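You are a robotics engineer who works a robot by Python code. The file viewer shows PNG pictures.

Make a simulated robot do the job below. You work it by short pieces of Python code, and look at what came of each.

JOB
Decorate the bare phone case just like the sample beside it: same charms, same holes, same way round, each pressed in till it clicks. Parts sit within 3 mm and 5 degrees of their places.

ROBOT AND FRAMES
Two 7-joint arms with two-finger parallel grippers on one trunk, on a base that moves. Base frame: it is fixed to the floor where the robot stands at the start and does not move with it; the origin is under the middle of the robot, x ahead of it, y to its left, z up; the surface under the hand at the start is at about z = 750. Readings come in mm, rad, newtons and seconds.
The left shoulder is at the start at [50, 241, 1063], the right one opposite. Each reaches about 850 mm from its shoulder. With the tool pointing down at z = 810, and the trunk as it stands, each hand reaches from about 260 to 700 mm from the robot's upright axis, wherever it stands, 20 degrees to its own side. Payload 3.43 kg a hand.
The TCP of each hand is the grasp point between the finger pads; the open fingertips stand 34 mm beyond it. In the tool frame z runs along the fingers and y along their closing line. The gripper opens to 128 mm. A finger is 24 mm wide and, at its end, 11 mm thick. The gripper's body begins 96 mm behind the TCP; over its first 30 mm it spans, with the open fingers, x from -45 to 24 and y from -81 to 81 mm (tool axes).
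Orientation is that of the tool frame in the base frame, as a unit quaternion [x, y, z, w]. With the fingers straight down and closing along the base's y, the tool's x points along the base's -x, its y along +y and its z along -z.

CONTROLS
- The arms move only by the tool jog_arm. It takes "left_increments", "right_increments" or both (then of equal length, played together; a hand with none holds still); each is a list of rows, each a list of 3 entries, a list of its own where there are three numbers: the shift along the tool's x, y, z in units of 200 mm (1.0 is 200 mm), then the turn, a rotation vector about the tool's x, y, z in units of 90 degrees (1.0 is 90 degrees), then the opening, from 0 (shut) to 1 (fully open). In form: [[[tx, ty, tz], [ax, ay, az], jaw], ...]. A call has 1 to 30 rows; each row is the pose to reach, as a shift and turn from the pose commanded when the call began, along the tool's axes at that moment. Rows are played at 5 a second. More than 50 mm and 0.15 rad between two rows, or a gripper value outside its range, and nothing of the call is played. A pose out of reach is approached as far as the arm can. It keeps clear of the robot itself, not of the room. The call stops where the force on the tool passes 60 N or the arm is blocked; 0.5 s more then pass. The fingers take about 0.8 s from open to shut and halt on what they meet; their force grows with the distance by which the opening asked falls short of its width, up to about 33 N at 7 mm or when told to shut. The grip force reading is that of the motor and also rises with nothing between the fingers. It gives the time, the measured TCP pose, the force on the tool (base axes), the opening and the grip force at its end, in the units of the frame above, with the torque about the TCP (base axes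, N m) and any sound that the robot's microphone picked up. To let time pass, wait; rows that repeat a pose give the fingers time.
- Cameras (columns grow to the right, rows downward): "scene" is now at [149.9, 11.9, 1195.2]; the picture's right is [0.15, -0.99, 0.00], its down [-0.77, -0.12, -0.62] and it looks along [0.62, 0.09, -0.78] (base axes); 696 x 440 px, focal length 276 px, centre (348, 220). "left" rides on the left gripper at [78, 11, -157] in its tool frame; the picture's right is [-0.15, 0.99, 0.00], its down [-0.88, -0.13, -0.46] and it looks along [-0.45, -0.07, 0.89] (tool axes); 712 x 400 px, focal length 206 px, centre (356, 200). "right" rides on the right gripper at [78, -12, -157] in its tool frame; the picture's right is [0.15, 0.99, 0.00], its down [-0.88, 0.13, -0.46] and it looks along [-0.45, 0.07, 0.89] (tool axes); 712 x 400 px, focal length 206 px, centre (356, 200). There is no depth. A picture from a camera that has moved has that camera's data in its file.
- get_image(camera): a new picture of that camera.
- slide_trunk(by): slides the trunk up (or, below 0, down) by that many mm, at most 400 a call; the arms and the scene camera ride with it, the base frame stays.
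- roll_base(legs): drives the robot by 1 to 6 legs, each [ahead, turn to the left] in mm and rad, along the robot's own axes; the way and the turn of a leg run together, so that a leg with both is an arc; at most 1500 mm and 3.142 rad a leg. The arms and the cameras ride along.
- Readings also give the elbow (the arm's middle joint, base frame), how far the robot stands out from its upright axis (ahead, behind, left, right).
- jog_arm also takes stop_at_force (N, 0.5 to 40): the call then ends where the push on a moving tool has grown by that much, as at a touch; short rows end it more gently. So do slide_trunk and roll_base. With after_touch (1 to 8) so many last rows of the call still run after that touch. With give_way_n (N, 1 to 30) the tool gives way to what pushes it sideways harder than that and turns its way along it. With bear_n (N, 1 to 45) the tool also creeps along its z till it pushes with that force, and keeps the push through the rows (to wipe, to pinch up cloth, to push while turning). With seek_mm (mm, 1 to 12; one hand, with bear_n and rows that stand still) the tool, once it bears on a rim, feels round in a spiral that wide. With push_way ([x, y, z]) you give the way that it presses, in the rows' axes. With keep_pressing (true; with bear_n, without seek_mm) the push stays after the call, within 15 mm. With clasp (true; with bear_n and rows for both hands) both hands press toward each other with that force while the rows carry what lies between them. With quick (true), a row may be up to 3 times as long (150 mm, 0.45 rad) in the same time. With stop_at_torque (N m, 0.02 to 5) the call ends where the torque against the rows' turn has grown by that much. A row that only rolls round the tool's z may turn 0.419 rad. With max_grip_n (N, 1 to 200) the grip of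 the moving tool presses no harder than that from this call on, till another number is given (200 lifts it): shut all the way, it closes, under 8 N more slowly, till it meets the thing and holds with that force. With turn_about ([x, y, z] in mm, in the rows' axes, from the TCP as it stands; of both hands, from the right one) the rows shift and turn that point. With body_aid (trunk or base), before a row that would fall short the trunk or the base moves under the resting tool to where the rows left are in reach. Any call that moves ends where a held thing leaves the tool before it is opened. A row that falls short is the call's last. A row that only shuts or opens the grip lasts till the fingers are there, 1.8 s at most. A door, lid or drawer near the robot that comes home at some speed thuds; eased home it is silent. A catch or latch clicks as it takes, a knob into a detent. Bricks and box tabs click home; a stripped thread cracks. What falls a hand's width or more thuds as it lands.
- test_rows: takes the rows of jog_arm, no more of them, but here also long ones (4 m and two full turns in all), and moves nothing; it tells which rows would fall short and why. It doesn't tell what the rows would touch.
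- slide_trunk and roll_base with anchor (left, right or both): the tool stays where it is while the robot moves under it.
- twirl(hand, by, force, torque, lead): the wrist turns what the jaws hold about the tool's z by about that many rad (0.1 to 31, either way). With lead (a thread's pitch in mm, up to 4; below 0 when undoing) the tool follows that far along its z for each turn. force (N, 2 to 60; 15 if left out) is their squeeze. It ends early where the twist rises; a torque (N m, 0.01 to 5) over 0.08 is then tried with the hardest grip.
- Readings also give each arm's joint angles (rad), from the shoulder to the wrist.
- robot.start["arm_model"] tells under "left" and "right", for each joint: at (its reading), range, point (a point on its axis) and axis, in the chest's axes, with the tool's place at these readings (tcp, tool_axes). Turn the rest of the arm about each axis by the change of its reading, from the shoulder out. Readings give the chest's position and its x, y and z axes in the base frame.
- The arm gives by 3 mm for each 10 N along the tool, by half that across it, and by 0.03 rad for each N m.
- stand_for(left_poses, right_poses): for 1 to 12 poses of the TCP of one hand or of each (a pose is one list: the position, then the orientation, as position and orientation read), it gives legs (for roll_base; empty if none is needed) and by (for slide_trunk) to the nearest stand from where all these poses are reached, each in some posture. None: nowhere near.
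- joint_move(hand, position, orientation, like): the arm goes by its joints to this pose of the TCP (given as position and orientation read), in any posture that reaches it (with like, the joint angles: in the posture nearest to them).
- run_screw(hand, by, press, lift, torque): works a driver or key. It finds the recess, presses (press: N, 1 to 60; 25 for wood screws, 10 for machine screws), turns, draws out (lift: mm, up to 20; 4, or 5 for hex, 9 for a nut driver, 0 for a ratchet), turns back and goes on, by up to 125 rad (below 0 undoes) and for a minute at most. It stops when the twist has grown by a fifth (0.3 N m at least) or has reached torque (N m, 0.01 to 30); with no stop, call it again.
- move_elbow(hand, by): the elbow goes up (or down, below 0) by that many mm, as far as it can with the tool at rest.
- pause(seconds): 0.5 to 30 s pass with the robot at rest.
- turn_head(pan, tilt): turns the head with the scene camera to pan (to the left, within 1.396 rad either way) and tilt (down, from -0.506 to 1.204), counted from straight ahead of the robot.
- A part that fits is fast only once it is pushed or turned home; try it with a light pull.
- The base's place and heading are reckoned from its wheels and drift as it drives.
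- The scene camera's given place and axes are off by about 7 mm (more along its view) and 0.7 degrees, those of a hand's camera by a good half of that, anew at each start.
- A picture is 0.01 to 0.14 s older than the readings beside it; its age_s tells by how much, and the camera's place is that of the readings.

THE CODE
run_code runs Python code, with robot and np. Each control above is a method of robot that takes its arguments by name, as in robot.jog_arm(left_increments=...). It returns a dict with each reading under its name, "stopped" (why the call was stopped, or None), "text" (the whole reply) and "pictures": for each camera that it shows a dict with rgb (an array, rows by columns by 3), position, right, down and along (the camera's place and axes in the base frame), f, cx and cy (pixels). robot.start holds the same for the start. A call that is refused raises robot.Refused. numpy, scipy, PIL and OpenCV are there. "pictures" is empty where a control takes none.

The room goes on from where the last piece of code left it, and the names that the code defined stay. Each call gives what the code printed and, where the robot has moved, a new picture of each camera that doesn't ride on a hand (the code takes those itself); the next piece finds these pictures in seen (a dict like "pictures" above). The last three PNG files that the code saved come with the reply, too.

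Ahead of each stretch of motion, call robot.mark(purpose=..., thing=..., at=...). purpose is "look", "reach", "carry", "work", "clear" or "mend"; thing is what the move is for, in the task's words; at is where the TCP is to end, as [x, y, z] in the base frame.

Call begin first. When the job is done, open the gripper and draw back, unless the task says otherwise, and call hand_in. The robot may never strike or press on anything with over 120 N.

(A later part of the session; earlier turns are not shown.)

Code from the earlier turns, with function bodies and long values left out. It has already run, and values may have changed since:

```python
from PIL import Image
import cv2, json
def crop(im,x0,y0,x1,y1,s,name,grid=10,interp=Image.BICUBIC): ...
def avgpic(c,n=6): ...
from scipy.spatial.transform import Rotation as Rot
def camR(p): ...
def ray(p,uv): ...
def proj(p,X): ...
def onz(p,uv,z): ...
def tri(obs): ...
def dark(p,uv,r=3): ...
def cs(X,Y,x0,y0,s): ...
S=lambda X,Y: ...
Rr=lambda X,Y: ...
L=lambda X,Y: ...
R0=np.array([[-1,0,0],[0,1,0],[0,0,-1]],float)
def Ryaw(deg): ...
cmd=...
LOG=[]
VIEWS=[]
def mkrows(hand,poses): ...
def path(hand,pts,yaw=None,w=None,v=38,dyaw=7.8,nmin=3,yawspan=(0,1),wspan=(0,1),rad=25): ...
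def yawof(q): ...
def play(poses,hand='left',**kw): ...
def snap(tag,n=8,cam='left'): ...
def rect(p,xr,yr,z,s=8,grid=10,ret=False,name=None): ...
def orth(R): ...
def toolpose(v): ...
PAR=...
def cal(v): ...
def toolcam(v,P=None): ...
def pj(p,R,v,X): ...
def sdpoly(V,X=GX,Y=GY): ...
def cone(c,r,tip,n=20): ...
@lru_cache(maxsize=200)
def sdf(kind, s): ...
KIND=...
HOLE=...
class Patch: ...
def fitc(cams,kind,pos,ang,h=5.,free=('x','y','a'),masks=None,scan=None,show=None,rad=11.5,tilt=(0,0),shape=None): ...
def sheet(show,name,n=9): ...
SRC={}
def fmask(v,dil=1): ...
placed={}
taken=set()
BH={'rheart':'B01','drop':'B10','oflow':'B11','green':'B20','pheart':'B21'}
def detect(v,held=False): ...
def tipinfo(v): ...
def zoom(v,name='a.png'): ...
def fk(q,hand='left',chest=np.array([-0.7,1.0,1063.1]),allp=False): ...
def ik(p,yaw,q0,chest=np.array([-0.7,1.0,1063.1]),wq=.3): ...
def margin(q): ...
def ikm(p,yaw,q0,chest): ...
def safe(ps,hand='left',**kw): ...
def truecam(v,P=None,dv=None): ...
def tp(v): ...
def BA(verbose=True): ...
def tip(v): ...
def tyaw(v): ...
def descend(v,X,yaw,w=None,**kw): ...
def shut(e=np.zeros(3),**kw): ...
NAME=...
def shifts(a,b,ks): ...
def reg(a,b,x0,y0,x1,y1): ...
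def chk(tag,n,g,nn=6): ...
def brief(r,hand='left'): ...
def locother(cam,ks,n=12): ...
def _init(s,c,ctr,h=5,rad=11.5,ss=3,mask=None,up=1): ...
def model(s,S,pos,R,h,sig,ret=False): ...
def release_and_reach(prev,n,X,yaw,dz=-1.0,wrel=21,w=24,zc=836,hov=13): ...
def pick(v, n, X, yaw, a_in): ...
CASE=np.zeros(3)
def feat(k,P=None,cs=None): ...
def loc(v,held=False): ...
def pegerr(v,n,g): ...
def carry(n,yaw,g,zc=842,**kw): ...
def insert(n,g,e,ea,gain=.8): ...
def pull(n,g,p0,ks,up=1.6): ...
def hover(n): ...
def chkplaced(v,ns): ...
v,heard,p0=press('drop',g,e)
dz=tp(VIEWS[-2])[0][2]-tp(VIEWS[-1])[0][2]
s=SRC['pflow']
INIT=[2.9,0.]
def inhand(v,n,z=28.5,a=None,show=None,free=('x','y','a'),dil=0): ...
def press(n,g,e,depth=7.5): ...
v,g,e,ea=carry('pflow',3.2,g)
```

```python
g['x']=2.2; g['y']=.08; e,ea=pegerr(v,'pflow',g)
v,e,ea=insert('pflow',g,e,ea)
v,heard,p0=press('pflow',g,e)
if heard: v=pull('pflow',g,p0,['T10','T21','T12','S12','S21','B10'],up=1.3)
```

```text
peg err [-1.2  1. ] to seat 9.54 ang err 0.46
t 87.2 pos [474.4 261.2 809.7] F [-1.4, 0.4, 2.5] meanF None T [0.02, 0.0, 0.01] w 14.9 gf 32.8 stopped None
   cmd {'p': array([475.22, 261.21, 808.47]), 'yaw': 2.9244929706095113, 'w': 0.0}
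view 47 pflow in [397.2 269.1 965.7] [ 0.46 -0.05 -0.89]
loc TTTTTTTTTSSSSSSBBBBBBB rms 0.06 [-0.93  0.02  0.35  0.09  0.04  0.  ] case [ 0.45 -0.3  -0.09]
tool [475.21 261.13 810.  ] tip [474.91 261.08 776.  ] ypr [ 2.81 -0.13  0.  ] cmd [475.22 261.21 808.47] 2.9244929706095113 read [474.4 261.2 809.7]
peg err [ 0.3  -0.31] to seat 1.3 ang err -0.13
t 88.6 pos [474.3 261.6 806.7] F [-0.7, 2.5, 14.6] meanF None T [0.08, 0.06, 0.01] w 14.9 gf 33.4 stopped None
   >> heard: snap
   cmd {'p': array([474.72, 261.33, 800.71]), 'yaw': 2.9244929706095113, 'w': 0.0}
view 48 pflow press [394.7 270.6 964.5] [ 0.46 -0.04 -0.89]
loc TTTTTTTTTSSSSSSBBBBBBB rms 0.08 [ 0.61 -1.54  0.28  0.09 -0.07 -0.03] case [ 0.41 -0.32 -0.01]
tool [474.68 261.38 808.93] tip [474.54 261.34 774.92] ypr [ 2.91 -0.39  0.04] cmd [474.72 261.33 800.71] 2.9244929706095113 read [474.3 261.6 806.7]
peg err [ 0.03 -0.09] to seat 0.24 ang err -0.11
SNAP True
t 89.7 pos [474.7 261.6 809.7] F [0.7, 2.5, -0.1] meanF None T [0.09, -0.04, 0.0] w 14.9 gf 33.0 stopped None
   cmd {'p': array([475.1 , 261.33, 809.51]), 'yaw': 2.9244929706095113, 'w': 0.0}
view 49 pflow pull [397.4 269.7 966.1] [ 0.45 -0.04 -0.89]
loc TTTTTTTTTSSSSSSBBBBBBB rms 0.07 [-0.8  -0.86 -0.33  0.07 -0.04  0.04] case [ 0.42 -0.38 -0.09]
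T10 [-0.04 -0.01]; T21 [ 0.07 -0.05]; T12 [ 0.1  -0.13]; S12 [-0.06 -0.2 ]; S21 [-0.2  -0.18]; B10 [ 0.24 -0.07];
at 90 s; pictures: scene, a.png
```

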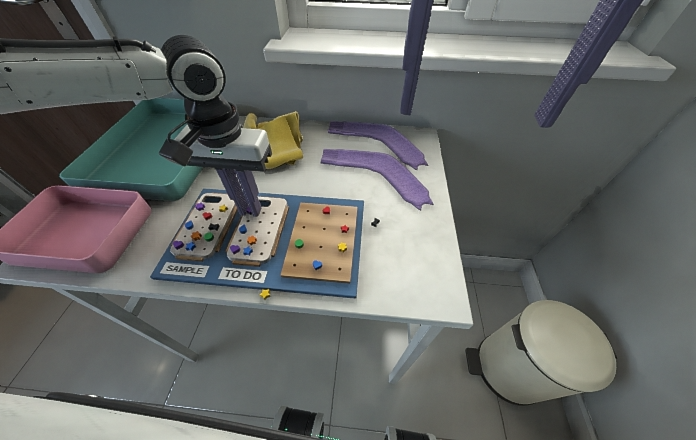

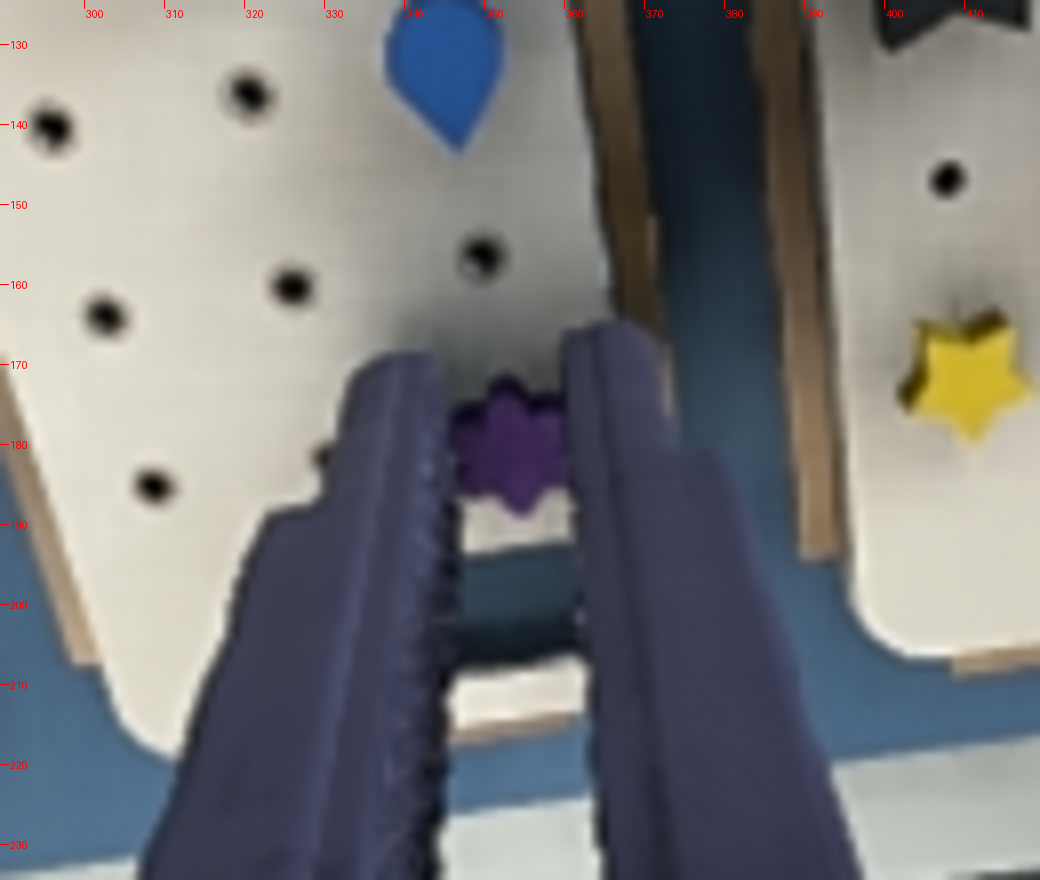

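```python
def pullmore(n,va,ks,up=1.3):
    c=cmd['left']; r=play([(c['p']+[0,0,up*.6],c['yaw'],0),(c['p']+[0,0,up],c['yaw'],0)])
    cs=CASE.copy(); v=snap(n+' pull',8); loc(v,True); CASE[:]=cs
    for k in ks:
        u=dark(va,proj(cal(va),feat(k)),3); print(k,dark(v,u,3)-u,end='; ')
    print('rise',tp(v)[0][2]-tp(va)[0][2]); return v
vp=VIEWS[-2]
v=pullmore('pflow',vp,['T10','T21','T12','S12','S21','B10'])
```

```text
t 90.3 pos [473.8 262.1 810.6] F [-1.8, 3.3, -1.9] meanF None T [0.11, 0.12, 0.0] w 14.9 gf 32.6 stopped None
   cmd {'p': array([475.1 , 261.33, 810.81]), 'yaw': 2.9244929706095113, 'w': 0.0}
view 50 pflow pull [397.4 269.2 967.3] [ 0.45 -0.04 -0.89]
loc TTTTTTTTTSSSSSSBBBBBBB rms 0.08 [-0.49 -0.8  -0.67  0.11 -0.1  -0.03] case [ 0.47 -0.49 -0.09]
T10 [-0.01  0.  ]; T21 [-0.02 -0.03]; T12 [ 0.24 -0.37]; S12 [-0.26 -0.38]; S21 [-0.4  -0.29]; B10 [ 0.56 -0.2 ]; rise 1.187930573418157
at 90 s; pictures: scene
```

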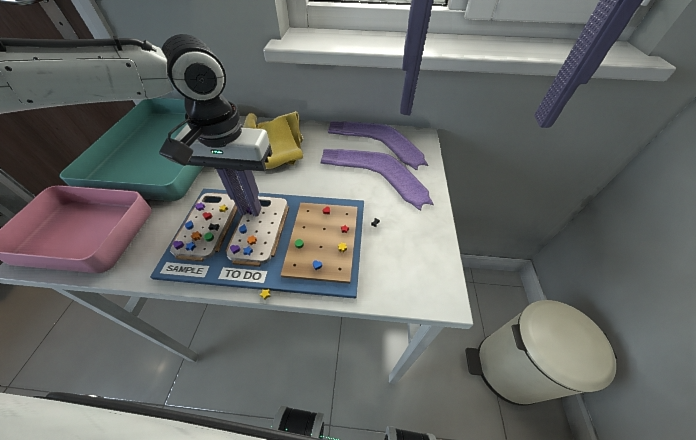

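```python
placed['pflow']=True
s=SRC['ystar']; GZ=32.5; INIT[:]=[1.,.8]
u=np.array([np.cos(np.radians(-99.5)),np.sin(np.radians(-99.5))])
r=release_and_reach('pflow','ystar',[s['x']+.8*u[0]-1,s['y']+.8*u[1],s['z']],-9.5,dz=-1.8)
v,f=hover('ystar')
print(fitc([cal(v),cal(VIEWS[43]),cal(VIEWS[4])],'star',[s['x'],s['y'],s['z']],s['a'],h=7.5,free=('x','y','z','a'),masks=[fmask(v,2),None,None]))
```

```text
t 91.4 pos [474.5 259.5 809.8] F [0.6, -0.3, 0.2] meanF None T [-0.01, -0.04, -0.02] w 20.6 gf 0.2 stopped None
   cmd {'p': array([475.1 , 261.33, 809.01]), 'yaw': 2.9244929706095113, 'w': 21.0}
t 94.1 pos [317.2 178.1 808.3] F [0.7, -0.4, -0.2] meanF None T [0.01, 0.03, -0.02] w 23.6 gf 0.1 stopped None
   cmd {'p': array([317.18, 178.85, 806.66]), 'yaw': -9.5, 'w': 24.0}
view 51 ystar hover [243.5 202.6 964. ] [ 0.44 -0.14 -0.89]
loc SS rms 0.04 [-0.78 -0.75  0.09  0.04 -0.01 -0.  ] case [ 0.41 -0.32 -0.01]
tool [317.95 177.83 807.85] tip [317.63 177.93 773.85] ypr [-9.49 -0.09  0.13] cmd [317.18 178.85 806.66] -9.5 read [317.2 178.1 808.3]
{'x': 318.83, 'y': 178.86, 'z': 762.26, 'a': -26.62, 'h': 7.5, 'tx': 0.0, 'ty': 0.0, 'sig': 0.0, 's0': 8.62, 's1': 5.16, 'rms': 5.68}
{'x': 318.51, 'y': 179.09, 'z': 762.59, 'a': -27.44, 'h': 7.5, 'tx': 0.0, 'ty': 0.0, 'sig': 0.0, 's0': 8.62, 's1': 5.16, 'rms': 5.34}
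at 94 s; pictures: scene, c.png
```

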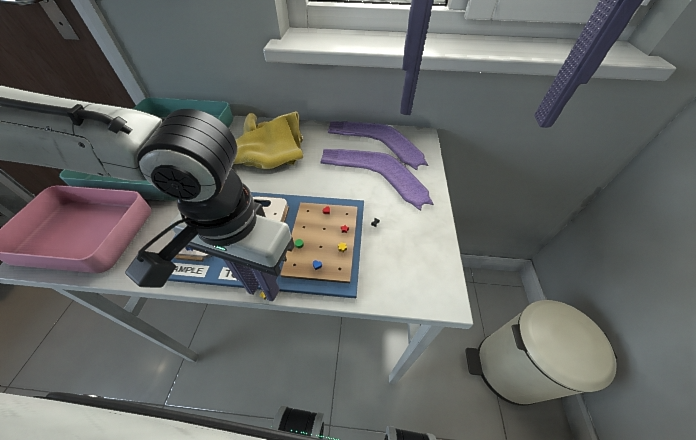

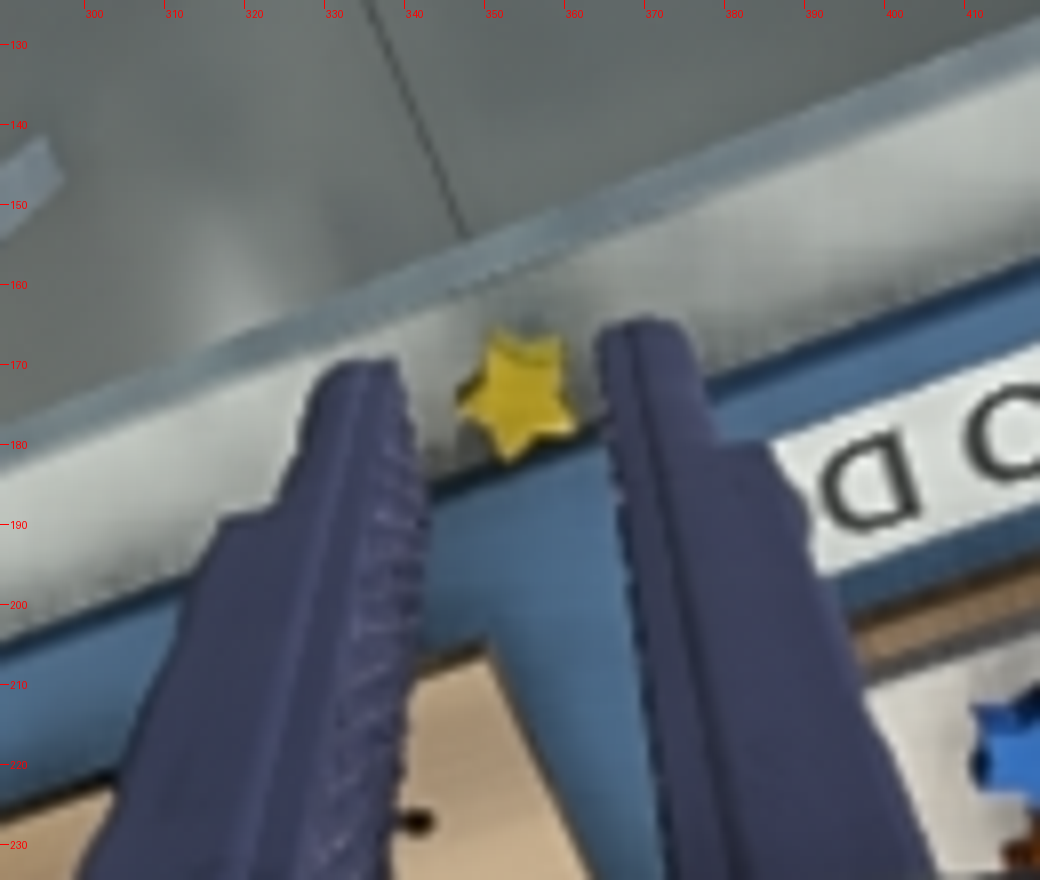

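```python
def detect(v,held=False):
    c=cal(v); m=fmask(v,0).astype(np.uint8)
    a=np.linspace(0,6.28,16); ring=np.c_[8.5*np.cos(a),8.5*np.sin(a),0*a]
    occ=['S'+h for h in HOLE.values()]+['T'+HOLE[n] for n in placed]+[b for n,b in BH.items() if n not in taken]+['B12','B22','B31']
    cs_=[feat(k,PAR) for k in occ]
    if held:
        p,R=tp(v); cs_.append(p+R@[0,0,39.5])
    for X in cs_: cv2.fillConvexPoly(m,cv2.convexHull(np.round(proj(c,np.vstack([X+ring,X+ring+[0,0,8]]))).astype(np.int32)),1)
    dist=cv2.distanceTransform(1-m,cv2.DIST_L2,3); obs={}; g=v['f32'].mean(2)
    for k in [f'{a}{i}{j}' for a in 'TS' for i in range(5) for j in range(3)]+[f'B{i}{j}' for i in range(4) for j in range(3)]:
        if k in occ: continue
        X=feat(k,PAR); uv=proj(c,X)
        if not(10<uv[0]<700 and 10<uv[1]<390): continue
        sc=np.linalg.norm(proj(c,X+ring/8.5)-uv,axis=1).max(); r=int(np.ceil(sc*2+1.8)); dd=dist[int(round(uv[1])),int(round(uv[0]))]
        if dd<r+2: r-=1
        if r>7 or r<2 or dd<r+1.5: continue
        try: u=dark(v,uv,r)
        except Exception: continue
        w=g[int(u[1])-r:int(u[1])+r+2,int(u[0])-r:int(u[0])+r+2]
        if np.linalg.norm(u-uv)<3.5 and w.min()<.65*np.median(w): obs[k]=u
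    v['obs']=obs; return obs
loc(v); tipinfo(v); f=fitc([cal(v)],'star',[s['x'],s['y'],s['z']],s['a'],h=7.5,masks=[fmask(v,2)]); print(f)
v,g=pick(v,'ystar',[f['x']+.8*u[0]-1.5,f['y']+.8*u[1]+.25,762.2],-9.2,-18)
```

```text
loc SS rms 0.04 [-0.78 -0.75  0.09  0.04 -0.01 -0.  ] case [ 0.41 -0.32 -0.01]
tool [317.95 177.83 807.85] tip [317.63 177.93 773.85] ypr [-9.49 -0.09  0.13] cmd [317.18 178.85 806.66] -9.5 read [317.2 178.1 808.3]
{'x': 318.83, 'y': 178.86, 'z': 762.26, 'a': -26.62, 'h': 7.5, 'tx': 0.0, 'ty': 0.0, 'sig': 0.0, 's0': 8.62, 's1': 5.16, 'rms': 5.68}
delta [ -0.43   0.39 -13.15] 0.2912132653433446
t 95.5 pos [315.3 178.8 795.9] F [0.0, -0.9, 0.2] meanF None T [0.01, -0.01, -0.02] w 23.6 gf 0.2 stopped None
   cmd {'p': array([316.88, 179.12, 793.51]), 'yaw': -9.208786734656655, 'w': 24.0}
view 52 ystar down [243.  203.4 950.7] [ 0.43 -0.14 -0.89]
loc SS rms 0.06 [-1.54 -0.66  0.59  0.06 -0.02  0.05] case [ 0.41 -0.32 -0.01]
err at grip [-0.95  0.79  0.27]
t 96.2 pos [317.  178.5 794.2] F [-0.6, 0.4, 2.2] meanF None T [0.0, 0.0, -0.01] w 15.4 gf 33.2 stopped None
   cmd {'p': array([317.45, 178.65, 793.51]), 'yaw': -9.208786734656655, 'w': 0.0}
view 53 ystar grip [240.9 202.1 951.6] [ 0.44 -0.14 -0.89]
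loc SS rms 0.03 [ 0.13 -0.94 -0.07 -0.01  0.    0.02] case [ 0.41 -0.32 -0.01]
tool [316.4  177.67 795.28] tip [316.05 177.74 761.28] ypr [-9.07 -0.06  0.09] cmd [317.45 178.65 793.51] -9.208786734656655 read [317.  178.5 794.2]
{'x': 2.27, 'y': 0.7, 'z': -33.08, 'a': -17.77, 'h': 7.3, 'tx': 0.0, 'ty': 0.0, 'sig': 0.0, 's0': 8.62, 's1': 5.16, 'rms': 6.41}
at 96 s; pictures: scene, a.png, b.png
```

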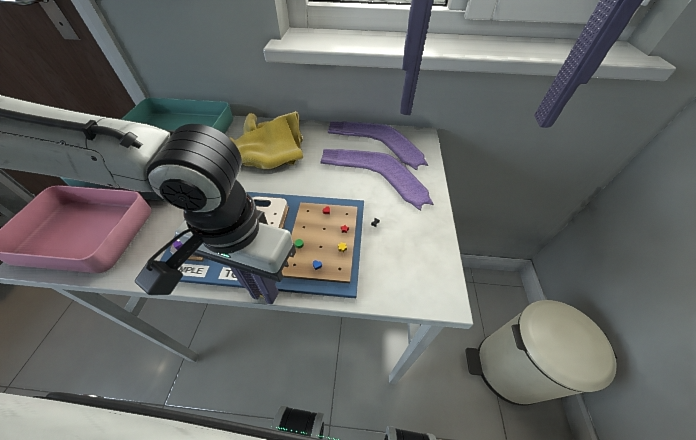

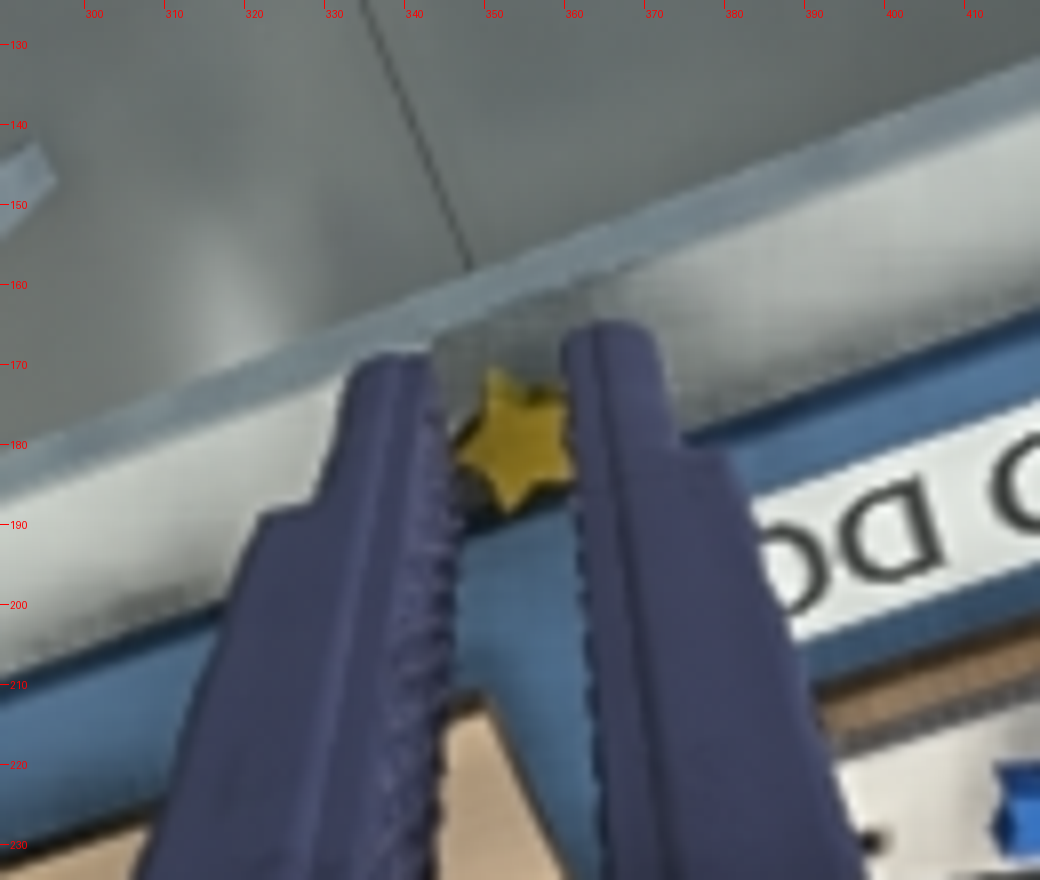

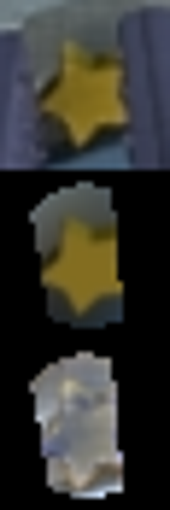

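```python
INIT[:]=[2.1,.7]; g['z']=-32.7; g['x']=2.1
v,g,e,ea=carry('ystar',-50.6,g); chkplaced(v,placed)
```

```text
t 99.3 pos [478.  214.5 819.8] F [0.3, 0.3, -0.4] meanF None T [-0.01, -0.02, -0.02] w 15.4 gf 33.3 stopped None
   cmd {'p': array([477.9 , 215.44, 819.23]), 'yaw': -50.6, 'w': 0.0}
view 54 ystar over [438.8 281.5 976.2] [ 0.23 -0.39 -0.89]
loc TTTTTTTTSSSSBBB rms 0.08 [-0.26  0.45  0.61  0.1  -0.02 -0.03] case [ 0.39 -0.43 -0.15]
tool [478.8  214.83 820.21] tip [478.45 215.24 786.22] ypr [-50.51   0.14   0.25] cmd [477.9  215.44 819.23] -50.6 read [478.  214.5 819.8]
{'x': 1.12, 'y': 0.99, 'z': -32.7, 'a': -16.43, 'h': 7.3, 'tx': 0.0, 'ty': 0.0, 'sig': 0.0, 's0': 8.62, 's1': 5.16, 'rms': 10.89}
peg err [0.16 1.25] to seat 9.89 ang err 1.67
pheart off [-0.21 -0.11] ang 1.3 rms 4.42
bstar off [-0.11 -0.08] ang 0.56 rms 4.59
oflow off [-0.17 -0.13] ang -0.11 rms 3.18
drop off [-0.06 -0.  ] ang 0.41 rms 2.96
pflow off [-0.06  0.03] ang -0.76 rms 3.59
at 99 s; pictures: scene, a.png, b.png
```

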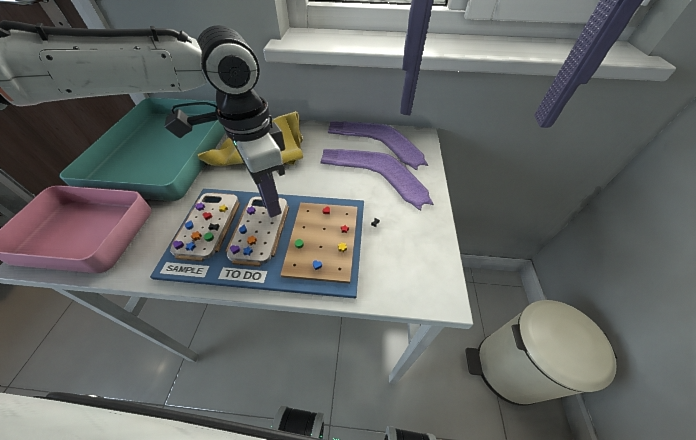

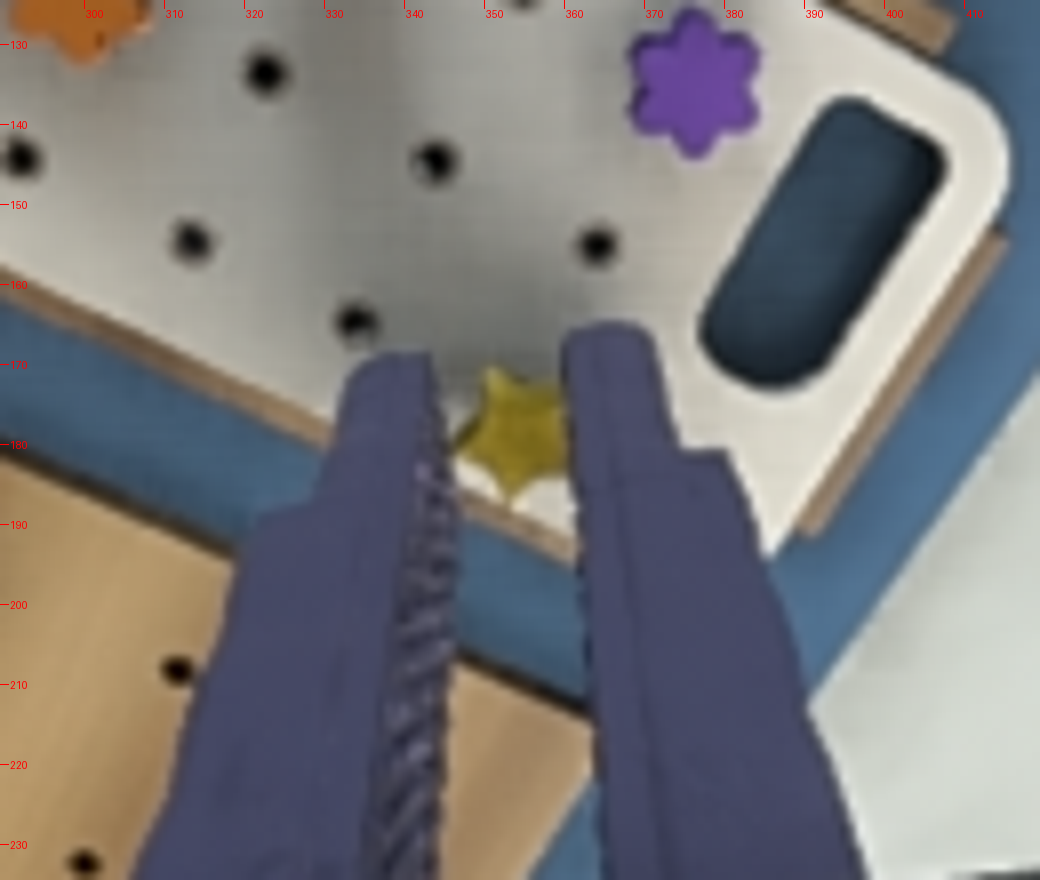

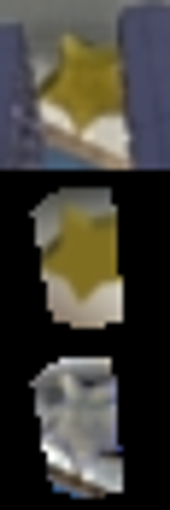

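```python
g.update(x=1.75,y=.75,a=-17.6); e,ea=pegerr(v,'ystar',g)
v,e,ea=insert('ystar',g,e,ea)
v,heard,p0=press('ystar',g,e); vp=v
if heard: v=pull('ystar',g,p0,['T01','T11','T22','S12','S21','B10'],up=1.7); print('rise',tp(v)[0][2]-tp(vp)[0][2])
```

```text
peg err [0.38 0.61] to seat 9.88 ang err 0.5
t 100.6 pos [477.7 214.8 811.8] F [-1.1, 0.0, 2.1] meanF None T [-0.01, 0.02, -0.01] w 15.4 gf 33.2 stopped None
   cmd {'p': array([477.6 , 214.96, 809.74]), 'yaw': -50.9027074041786, 'w': 0.0}
view 55 ystar in [439.1 283.  968. ] [ 0.23 -0.39 -0.89]
loc TTTTTTTTSSBBB rms 0.08 [ 0.06 -0.91  0.41 -0.03 -0.    0.02] case [ 0.38 -0.21 -0.06]
tool [478.91 214.72 811.79] tip [478.56 215.08 777.79] ypr [-50.97   0.13   0.16] cmd [477.6  214.96 809.74] -50.9027074041786 read [477.7 214.8 811.8]
peg err [0.47 0.12] to seat 1.46 ang err -0.04
t 102.0 pos [477.3 213.1 811.9] F [-1.7, 3.0, 17.8] meanF None T [0.11, 0.04, -0.01] w 15.4 gf 33.0 stopped None
   >> heard: snap
   cmd {'p': array([477.04, 214.91, 801.66]), 'yaw': -50.9027074041786, 'w': 0.0}
view 56 ystar press [436.6 281.  966.6] [ 0.24 -0.39 -0.89]
loc TTTTTTTTSSBBB rms 0.11 [ 0.8   0.51  0.58  0.02 -0.03 -0.05] case [ 0.4  -0.22 -0.04]
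tool [478.25 214.29 810.78] tip [478.14 214.71 776.78] ypr [-50.94  -0.26   0.24] cmd [477.04 214.91 801.66] -50.9027074041786 read [477.3 213.1 811.9]
peg err [ 0.07 -0.24] to seat 0.46 ang err -0.04
SNAP True
t 103.1 pos [476.6 214.  811.5] F [0.7, -0.5, -0.6] meanF None T [-0.04, -0.04, 0.03] w 15.4 gf 33.1 stopped None
   cmd {'p': array([477.41, 214.91, 810.86]), 'yaw': -50.9027074041786, 'w': 0.0}
view 57 ystar pull [438.2 281.  966.7] [ 0.23 -0.39 -0.89]
loc TTTTTTTTSSBBB rms 0.09 [-0.46  0.93  1.1  -0.05  0.02 -0.03] case [-0.41 -0.41 -0.16]
T01 [-0.03  0.03]; T11 [ 0.  -0.1]; T22 [-0.17  0.12]; S12 [0.66 0.49]; S21 [0.72 0.99]; B10 [ 0.39 -0.46]; 
rise 0.5648214278309069
at 103 s; pictures: scene, a.png
```

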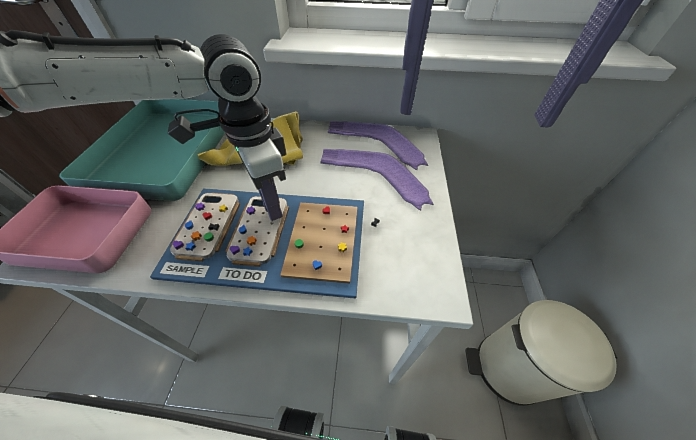

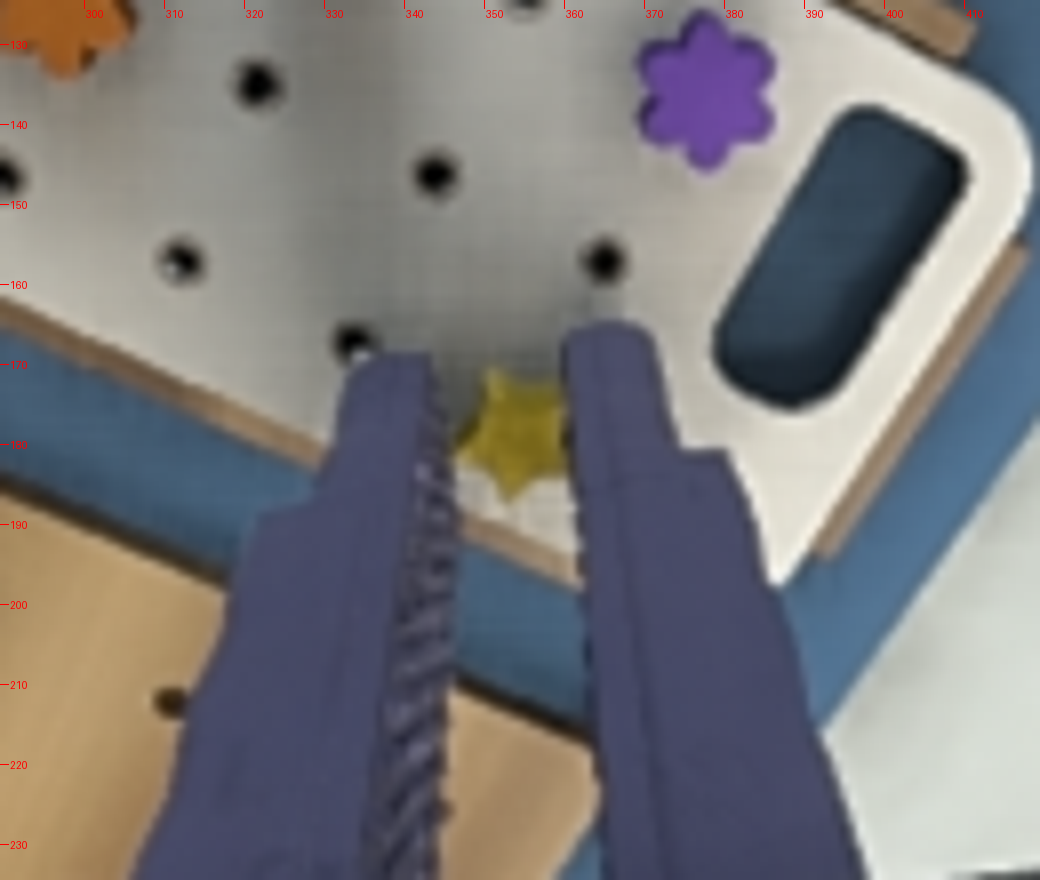

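```python
placed['ystar']=True
s=SRC['rheart']; s.update(x=503.97,y=112.34,z=774.1); GZ=31.7; INIT[:]=[.6,0]
cd=Rot.from_euler('z',-37.3,degrees=True).apply([-1.,0,0])
r=release_and_reach('ystar','rheart',np.array([s['x'],s['y'],s['z']])+cd,s['a']-90,dz=-.8)
v,f=hover('rheart'); chkplaced(v,['ystar'])
v,g=pick(v,'rheart',np.array([f['x'],f['y'],f['z']])+cd,(f['a']+s['a'])/2-90,90)
```

```text
t 104.0 pos [477.5 216.2 811.6] F [0.4, 0.6, 0.2] meanF None T [-0.01, -0.01, -0.02] w 21.4 gf 0.0 stopped None
   cmd {'p': array([477.41, 214.91, 810.06]), 'yaw': -50.9027074041786, 'w': 21.0}
t 105.9 pos [502.4 114.3 818.2] F [0.0, 1.2, -0.5] meanF None T [0.0, 0.0, -0.01] w 24.3 gf 0.1 stopped None
   cmd {'p': array([502.87, 113.45, 817.7 ]), 'yaw': -37.34, 'w': 24.0}
view 58 rheart hover [448.5 170.  973.6] [ 0.32 -0.33 -0.89]
loc TTTTBBBBBB rms 0.06 [-0.56 -0.7   0.26  0.    0.   -0.02] case [-0.23 -0.03  0.17]
tool [502.98 112.88 817.54] tip [502.7  113.14 783.54] ypr [-37.57  -0.08   0.1 ] cmd [502.87 113.45 817.7 ] -37.34 read [502.4 114.3 818.2]
{'x': 504.03, 'y': 112.4, 'z': 774.1, 'a': 52.8, 'h': 7.5, 'tx': 0.0, 'ty': 0.0, 'sig': 0.0, 's0': 2.78, 's1': 3.5, 's2': 4.77, 's3': 7.43, 'rms': 4.04}
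ystar off [ 0.2  -0.03] ang -0.44 rms 3.7
delta [  0.53  -0.13 -11.74] 0.2963298222281878
t 107.0 pos [502.2 114.3 806.4] F [-1.0, 0.0, 0.1] meanF None T [-0.02, 0.05, -0.01] w 24.3 gf 0.1 stopped None
   cmd {'p': array([503.25, 113.35, 805.96]), 'yaw': -37.043670177771816, 'w': 24.0}
view 59 rheart down [447.7 170.1 962.7] [ 0.32 -0.32 -0.89]
loc TTTTBBBBBB rms 0.08 [-0.34 -0.47  0.38  0.03 -0.02  0.04] case [-0.28 -0.02  0.33]
err at grip [-0.61  0.73  1.03]
t 108.0 pos [504.  113.6 805.9] F [-1.0, -0.2, 0.5] meanF None T [-0.02, 0.01, 0.0] w 14.3 gf 32.8 stopped None
   cmd {'p': array([503.25, 112.92, 805.34]), 'yaw': -37.043670177771816, 'w': 0.0}
view 60 rheart grip [448.5 170.8 961.5] [ 0.32 -0.32 -0.89]
loc TTTTBBBBBB rms 0.07 [-0.34 -1.35  0.87 -0.02 -0.06  0.02] case [-0.29 -0.04  0.19]
tool [503.73 113.53 806.06] tip [503.5  113.78 772.06] ypr [-37.02  -0.16   0.09] cmd [503.25 112.92 805.34] -37.043670177771816 read [504.  113.6 805.9]
{'x': 1.13, 'y': 0.01, 'z': -31.96, 'a': 90.3, 'h': 7.3, 'tx': 0.0, 'ty': 0.0, 'sig': 0.0, 's0': 2.78, 's1': 3.5, 's2': 4.77, 's3': 7.43, 'rms': 3.93}
at 108 s; pictures: scene, c.png, a.png, b.png
```

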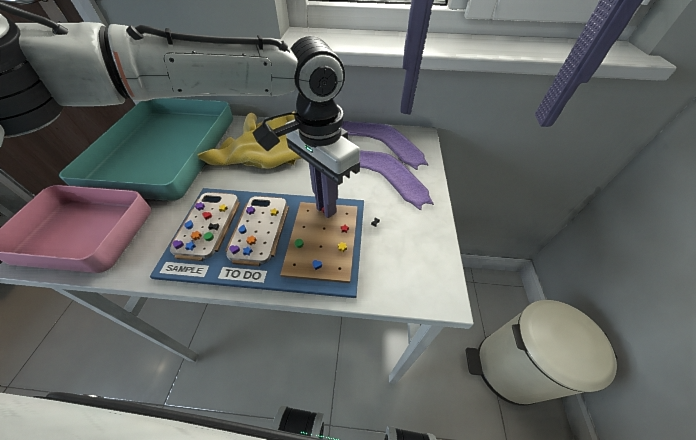

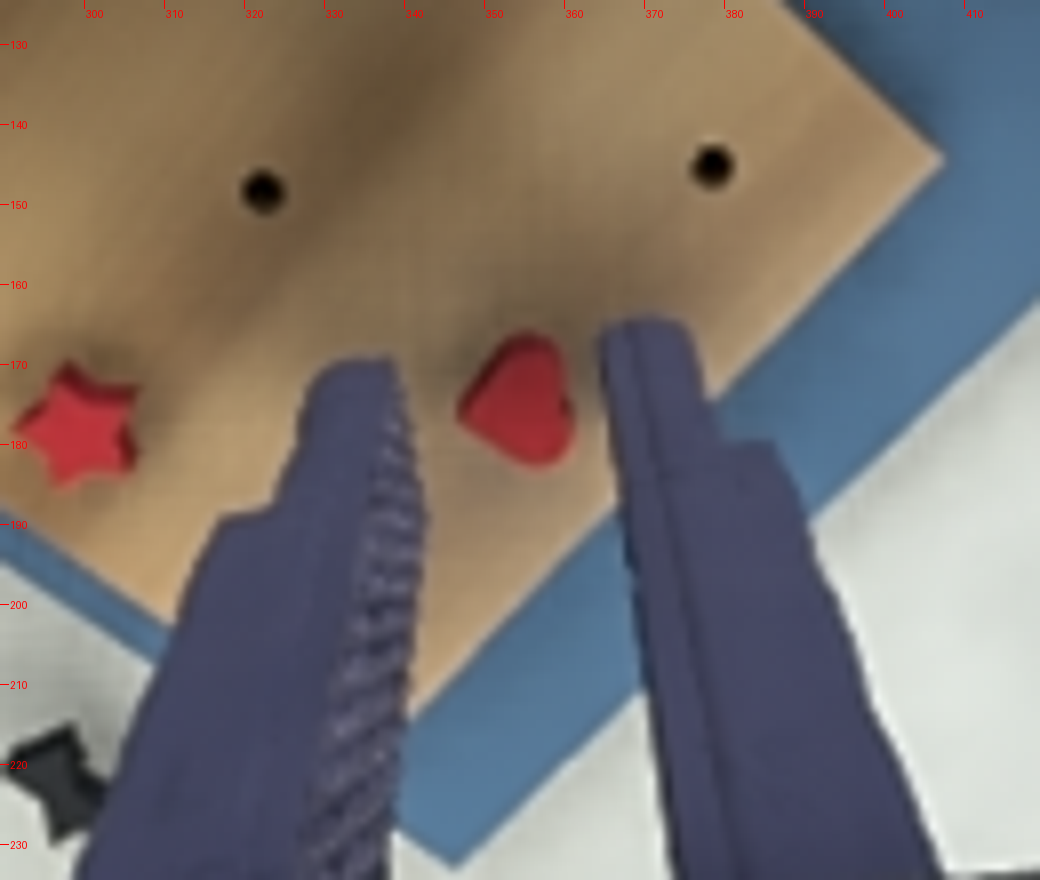

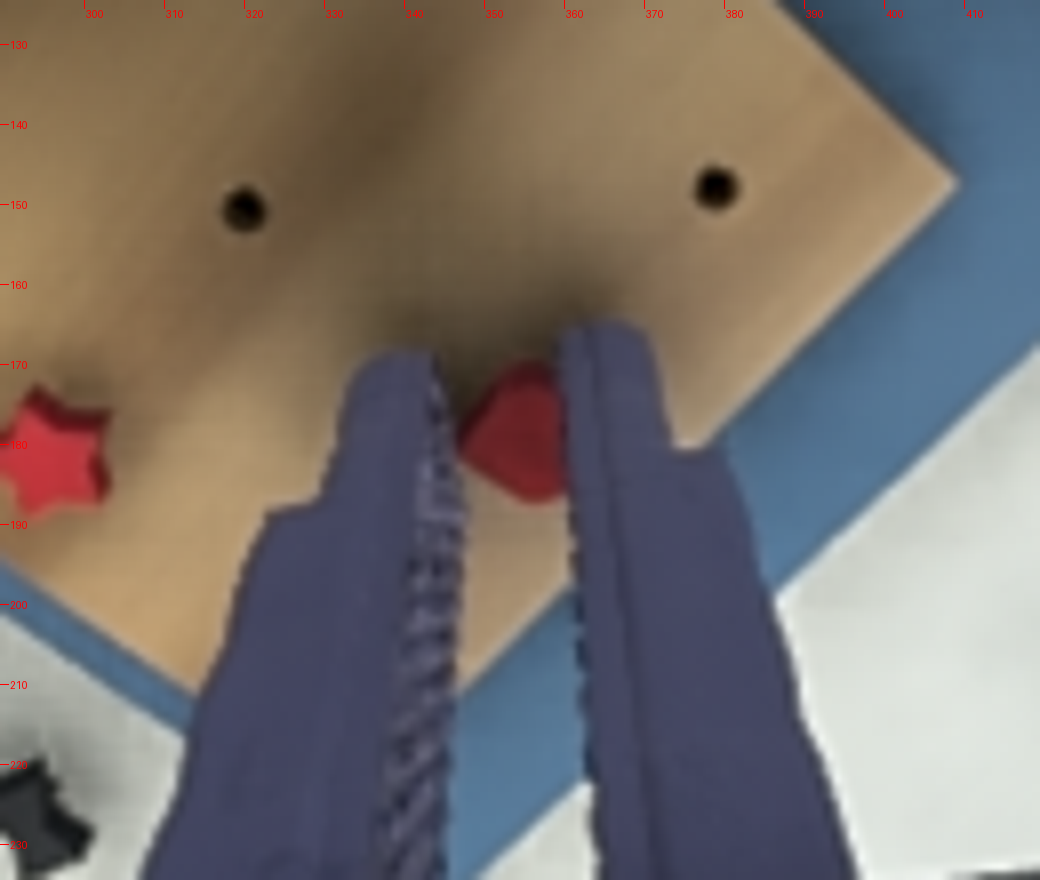

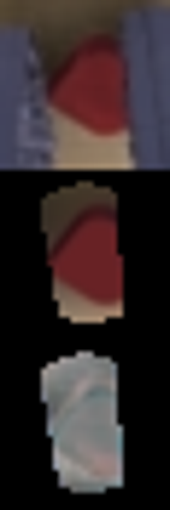

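```python
g['x']=.95
v,g,e,ea=carry('rheart',-86.6,g); zoom(v,'c.png')
assert np.abs(e[:2]).max()<2.5 and abs(ea)<3 and g['rms']<12
v,e,ea=insert('rheart',g,e,ea)
v,heard,p0=press('rheart',g,e); vp=v
if heard: v=pull('rheart',g,p0,['T10','T12','T30','S12','S21','S42'],up=1.7); print('rise',tp(v)[0][2]-tp(vp)[0][2])
```

```text
t 110.3 pos [452.5 239.4 819.8] F [0.4, -0.2, 0.1] meanF None T [0.02, 0.01, 0.01] w 14.3 gf 32.9 stopped None
   cmd {'p': array([454.07, 238.09, 818.49]), 'yaw': -86.6, 'w': 0.0}
view 61 rheart over [459.8 317.5 976.6] [-0.04 -0.45 -0.89]
loc TTTSSSSSS rms 0.04 [ 0.13 -0.78 -0.31 -0.04  0.01  0.03] case [-0.32 -0.35  0.24]
tool [452.97 238.61 819.77] tip [452.85 239.05 785.78] ypr [-86.42   0.1    0.12] cmd [454.07 238.09 818.49] -86.6 read [452.5 239.4 819.8]
{'x': 1.04, 'y': 0.02, 'z': -31.96, 'a': 90.22, 'h': 7.3, 'tx': 0.0, 'ty': 0.0, 'sig': 0.0, 's0': 2.78, 's1': 3.5, 's2': 4.77, 's3': 7.43, 'rms': 4.3}
peg err [-1.42  1.31] to seat 10.19 ang err 0.03
t 112.1 pos [454.3 237.2 813.5] F [-0.4, 0.1, -0.4] meanF None T [-0.03, 0.0, 0.0] w 14.3 gf 33.4 stopped stopped in row 6 (left hand): the force on the tool changed by as much as was asked; the commanded pose now lies on the row's line, as far along as the tool got
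   cmd {'p': array([455.21, 237.04, 808.7 ]), 'yaw': -86.618081506357, 'w': 0.0}
view 62 rheart in [461.6 314.9 970.2] [-0.04 -0.45 -0.89]
loc TTTTSSSSSS rms 0.07 [ 0.28  0.37  0.31 -0.01 -0.01  0.08] case [ 0.05 -0.44  0.16]
tool [455.19 236.9  814.11] tip [455.13 237.32 780.11] ypr [-86.32   0.     0.07] cmd [455.21 237.04 808.7 ] -86.618081506357 read [454.3 237.2 813.5]
peg err [ 0.5 -0.3] to seat 4.53 ang err 0.21
Traceback (most recent call last):
  File "code55", line 5, in <module>
    v,e,ea=insert('rheart',g,e,ea)
           ~~~~~~^^^^^^^^^^^^^^^^^
  File "code39", line 6, in insert
    if r['stopped'] or e[2]>3: zoom(v); raise RuntimeError('not in')
                                        ^^^^^^^^^^^^^^^^^^^^^^^^^^^^
RuntimeError: not in
at 112 s; pictures: scene, b.png, c.png, a.png
```

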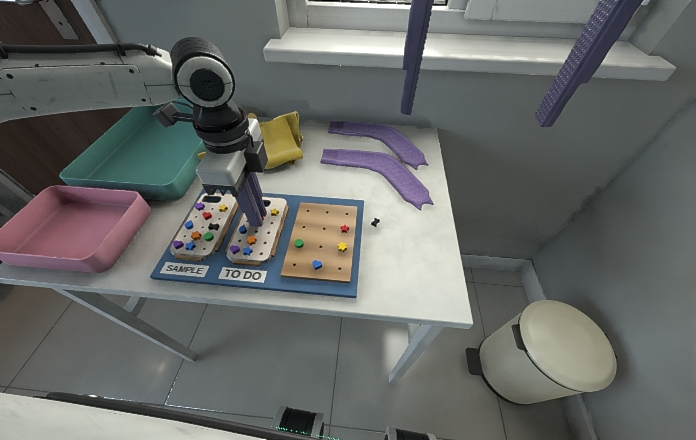

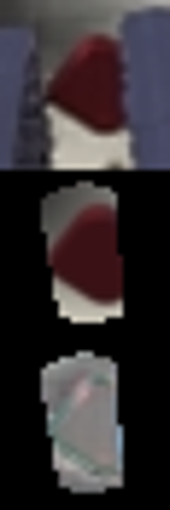

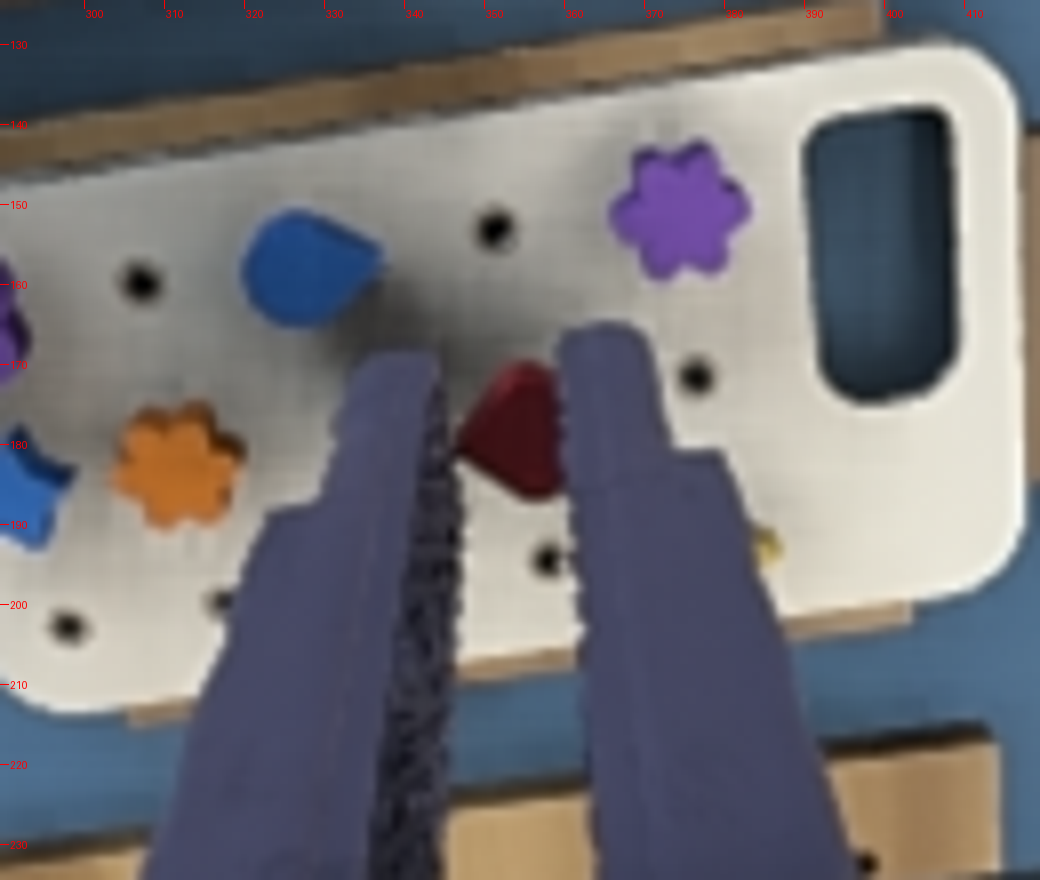

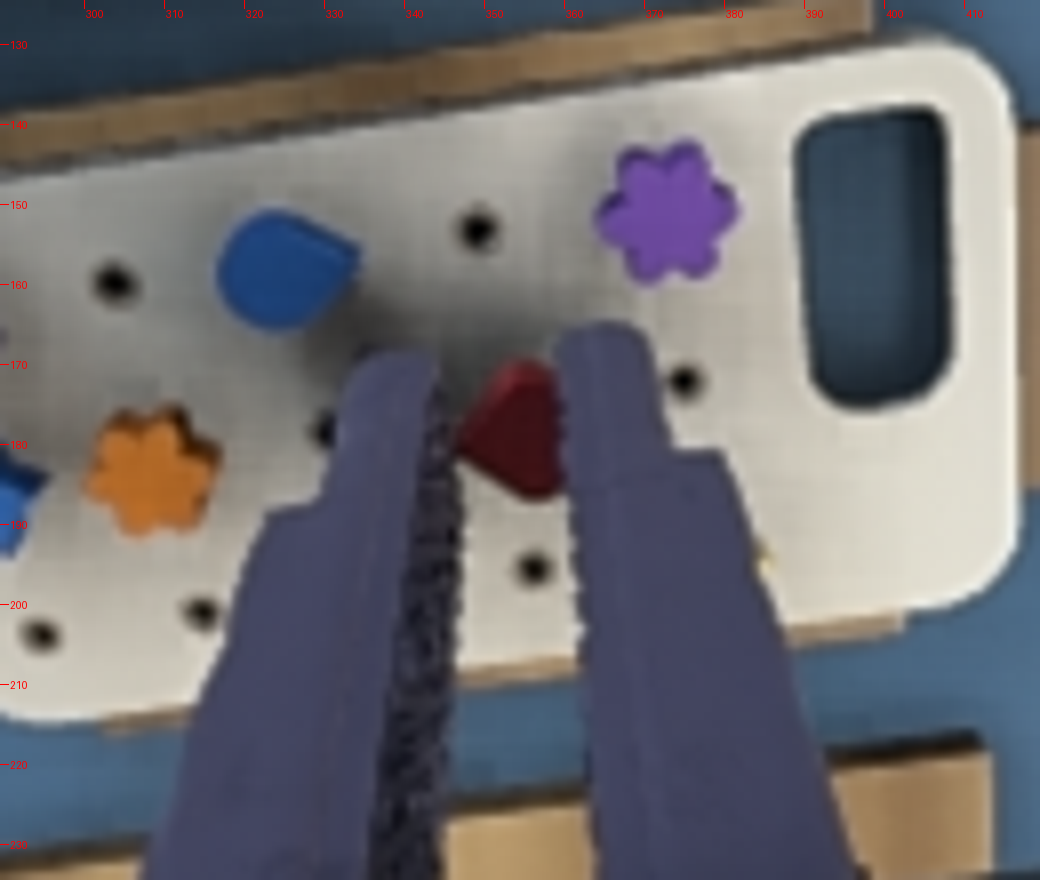

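```python
def reinsert(n,g,e,k=1.2):
    cmd['left']['p'][2]=LOG[-1]['left_position'][2]-.2; c=cmd['left']; xy=c['p'][:2]-k*e[:2]; z=c['p'][2]
    r=play([([*xy,z-d],c['yaw'],0) for d in np.array([0,.25,.55,.85,1])*(e[2]-.4)],stop_at_force=8)
    v,e,ea=chk(n+' in',n,g)
    if r['stopped'] or e[2]>3: zoom(v); raise RuntimeError('not in')
    return v,e,ea
v,e,ea=reinsert('rheart',g,e)
v,heard,p0=press('rheart',g,e); vp=v
if heard: v=pull('rheart',g,p0,['T10','T12','T30','S12','S21','S42'],up=1.7); print('rise',tp(v)[0][2]-tp(vp)[0][2])
```

```text
t 113.5 pos [454.1 237.1 808.3] F [-3.2, 2.4, -1.0] meanF None T [0.07, 0.06, -0.01] w 14.3 gf 33.5 stopped stopped in row 5 (left hand): the force on the tool changed by as much as was asked; the commanded pose now lies on the row's line, as far along as the tool got
   >> heard: snap
   cmd {'p': array([456.91, 235.47, 803.51]), 'yaw': -86.618081506357, 'w': 0.0}
view 63 rheart in [462.1 315.3 966.4] [-0.04 -0.45 -0.89]
loc TTTSSSSSS rms 0.08 [ 0.79 -0.61 -0.11  0.05 -0.05  0.09] case [ 0.53 -0.52  0.15]
tool [455.51 236.9  809.64] tip [455.31 237.47 775.64] ypr [-86.3    0.22   0.33] cmd [456.91 235.47 803.51] -86.618081506357 read [454.1 237.1 808.3]
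peg err [ 0.18 -0.03] to seat 0.04 ang err 0.24
Traceback (most recent call last):
  File "code56", line 8, in <module>
    v,e,ea=reinsert('rheart',g,e)
           ~~~~~~~~^^^^^^^^^^^^^^
  File "code56", line 6, in reinsert
    if r['stopped'] or e[2]>3: zoom(v); raise RuntimeError('not in')
                                        ^^^^^^^^^^^^^^^^^^^^^^^^^^^^
RuntimeError: not in
at 114 s; pictures: scene, a.png
```

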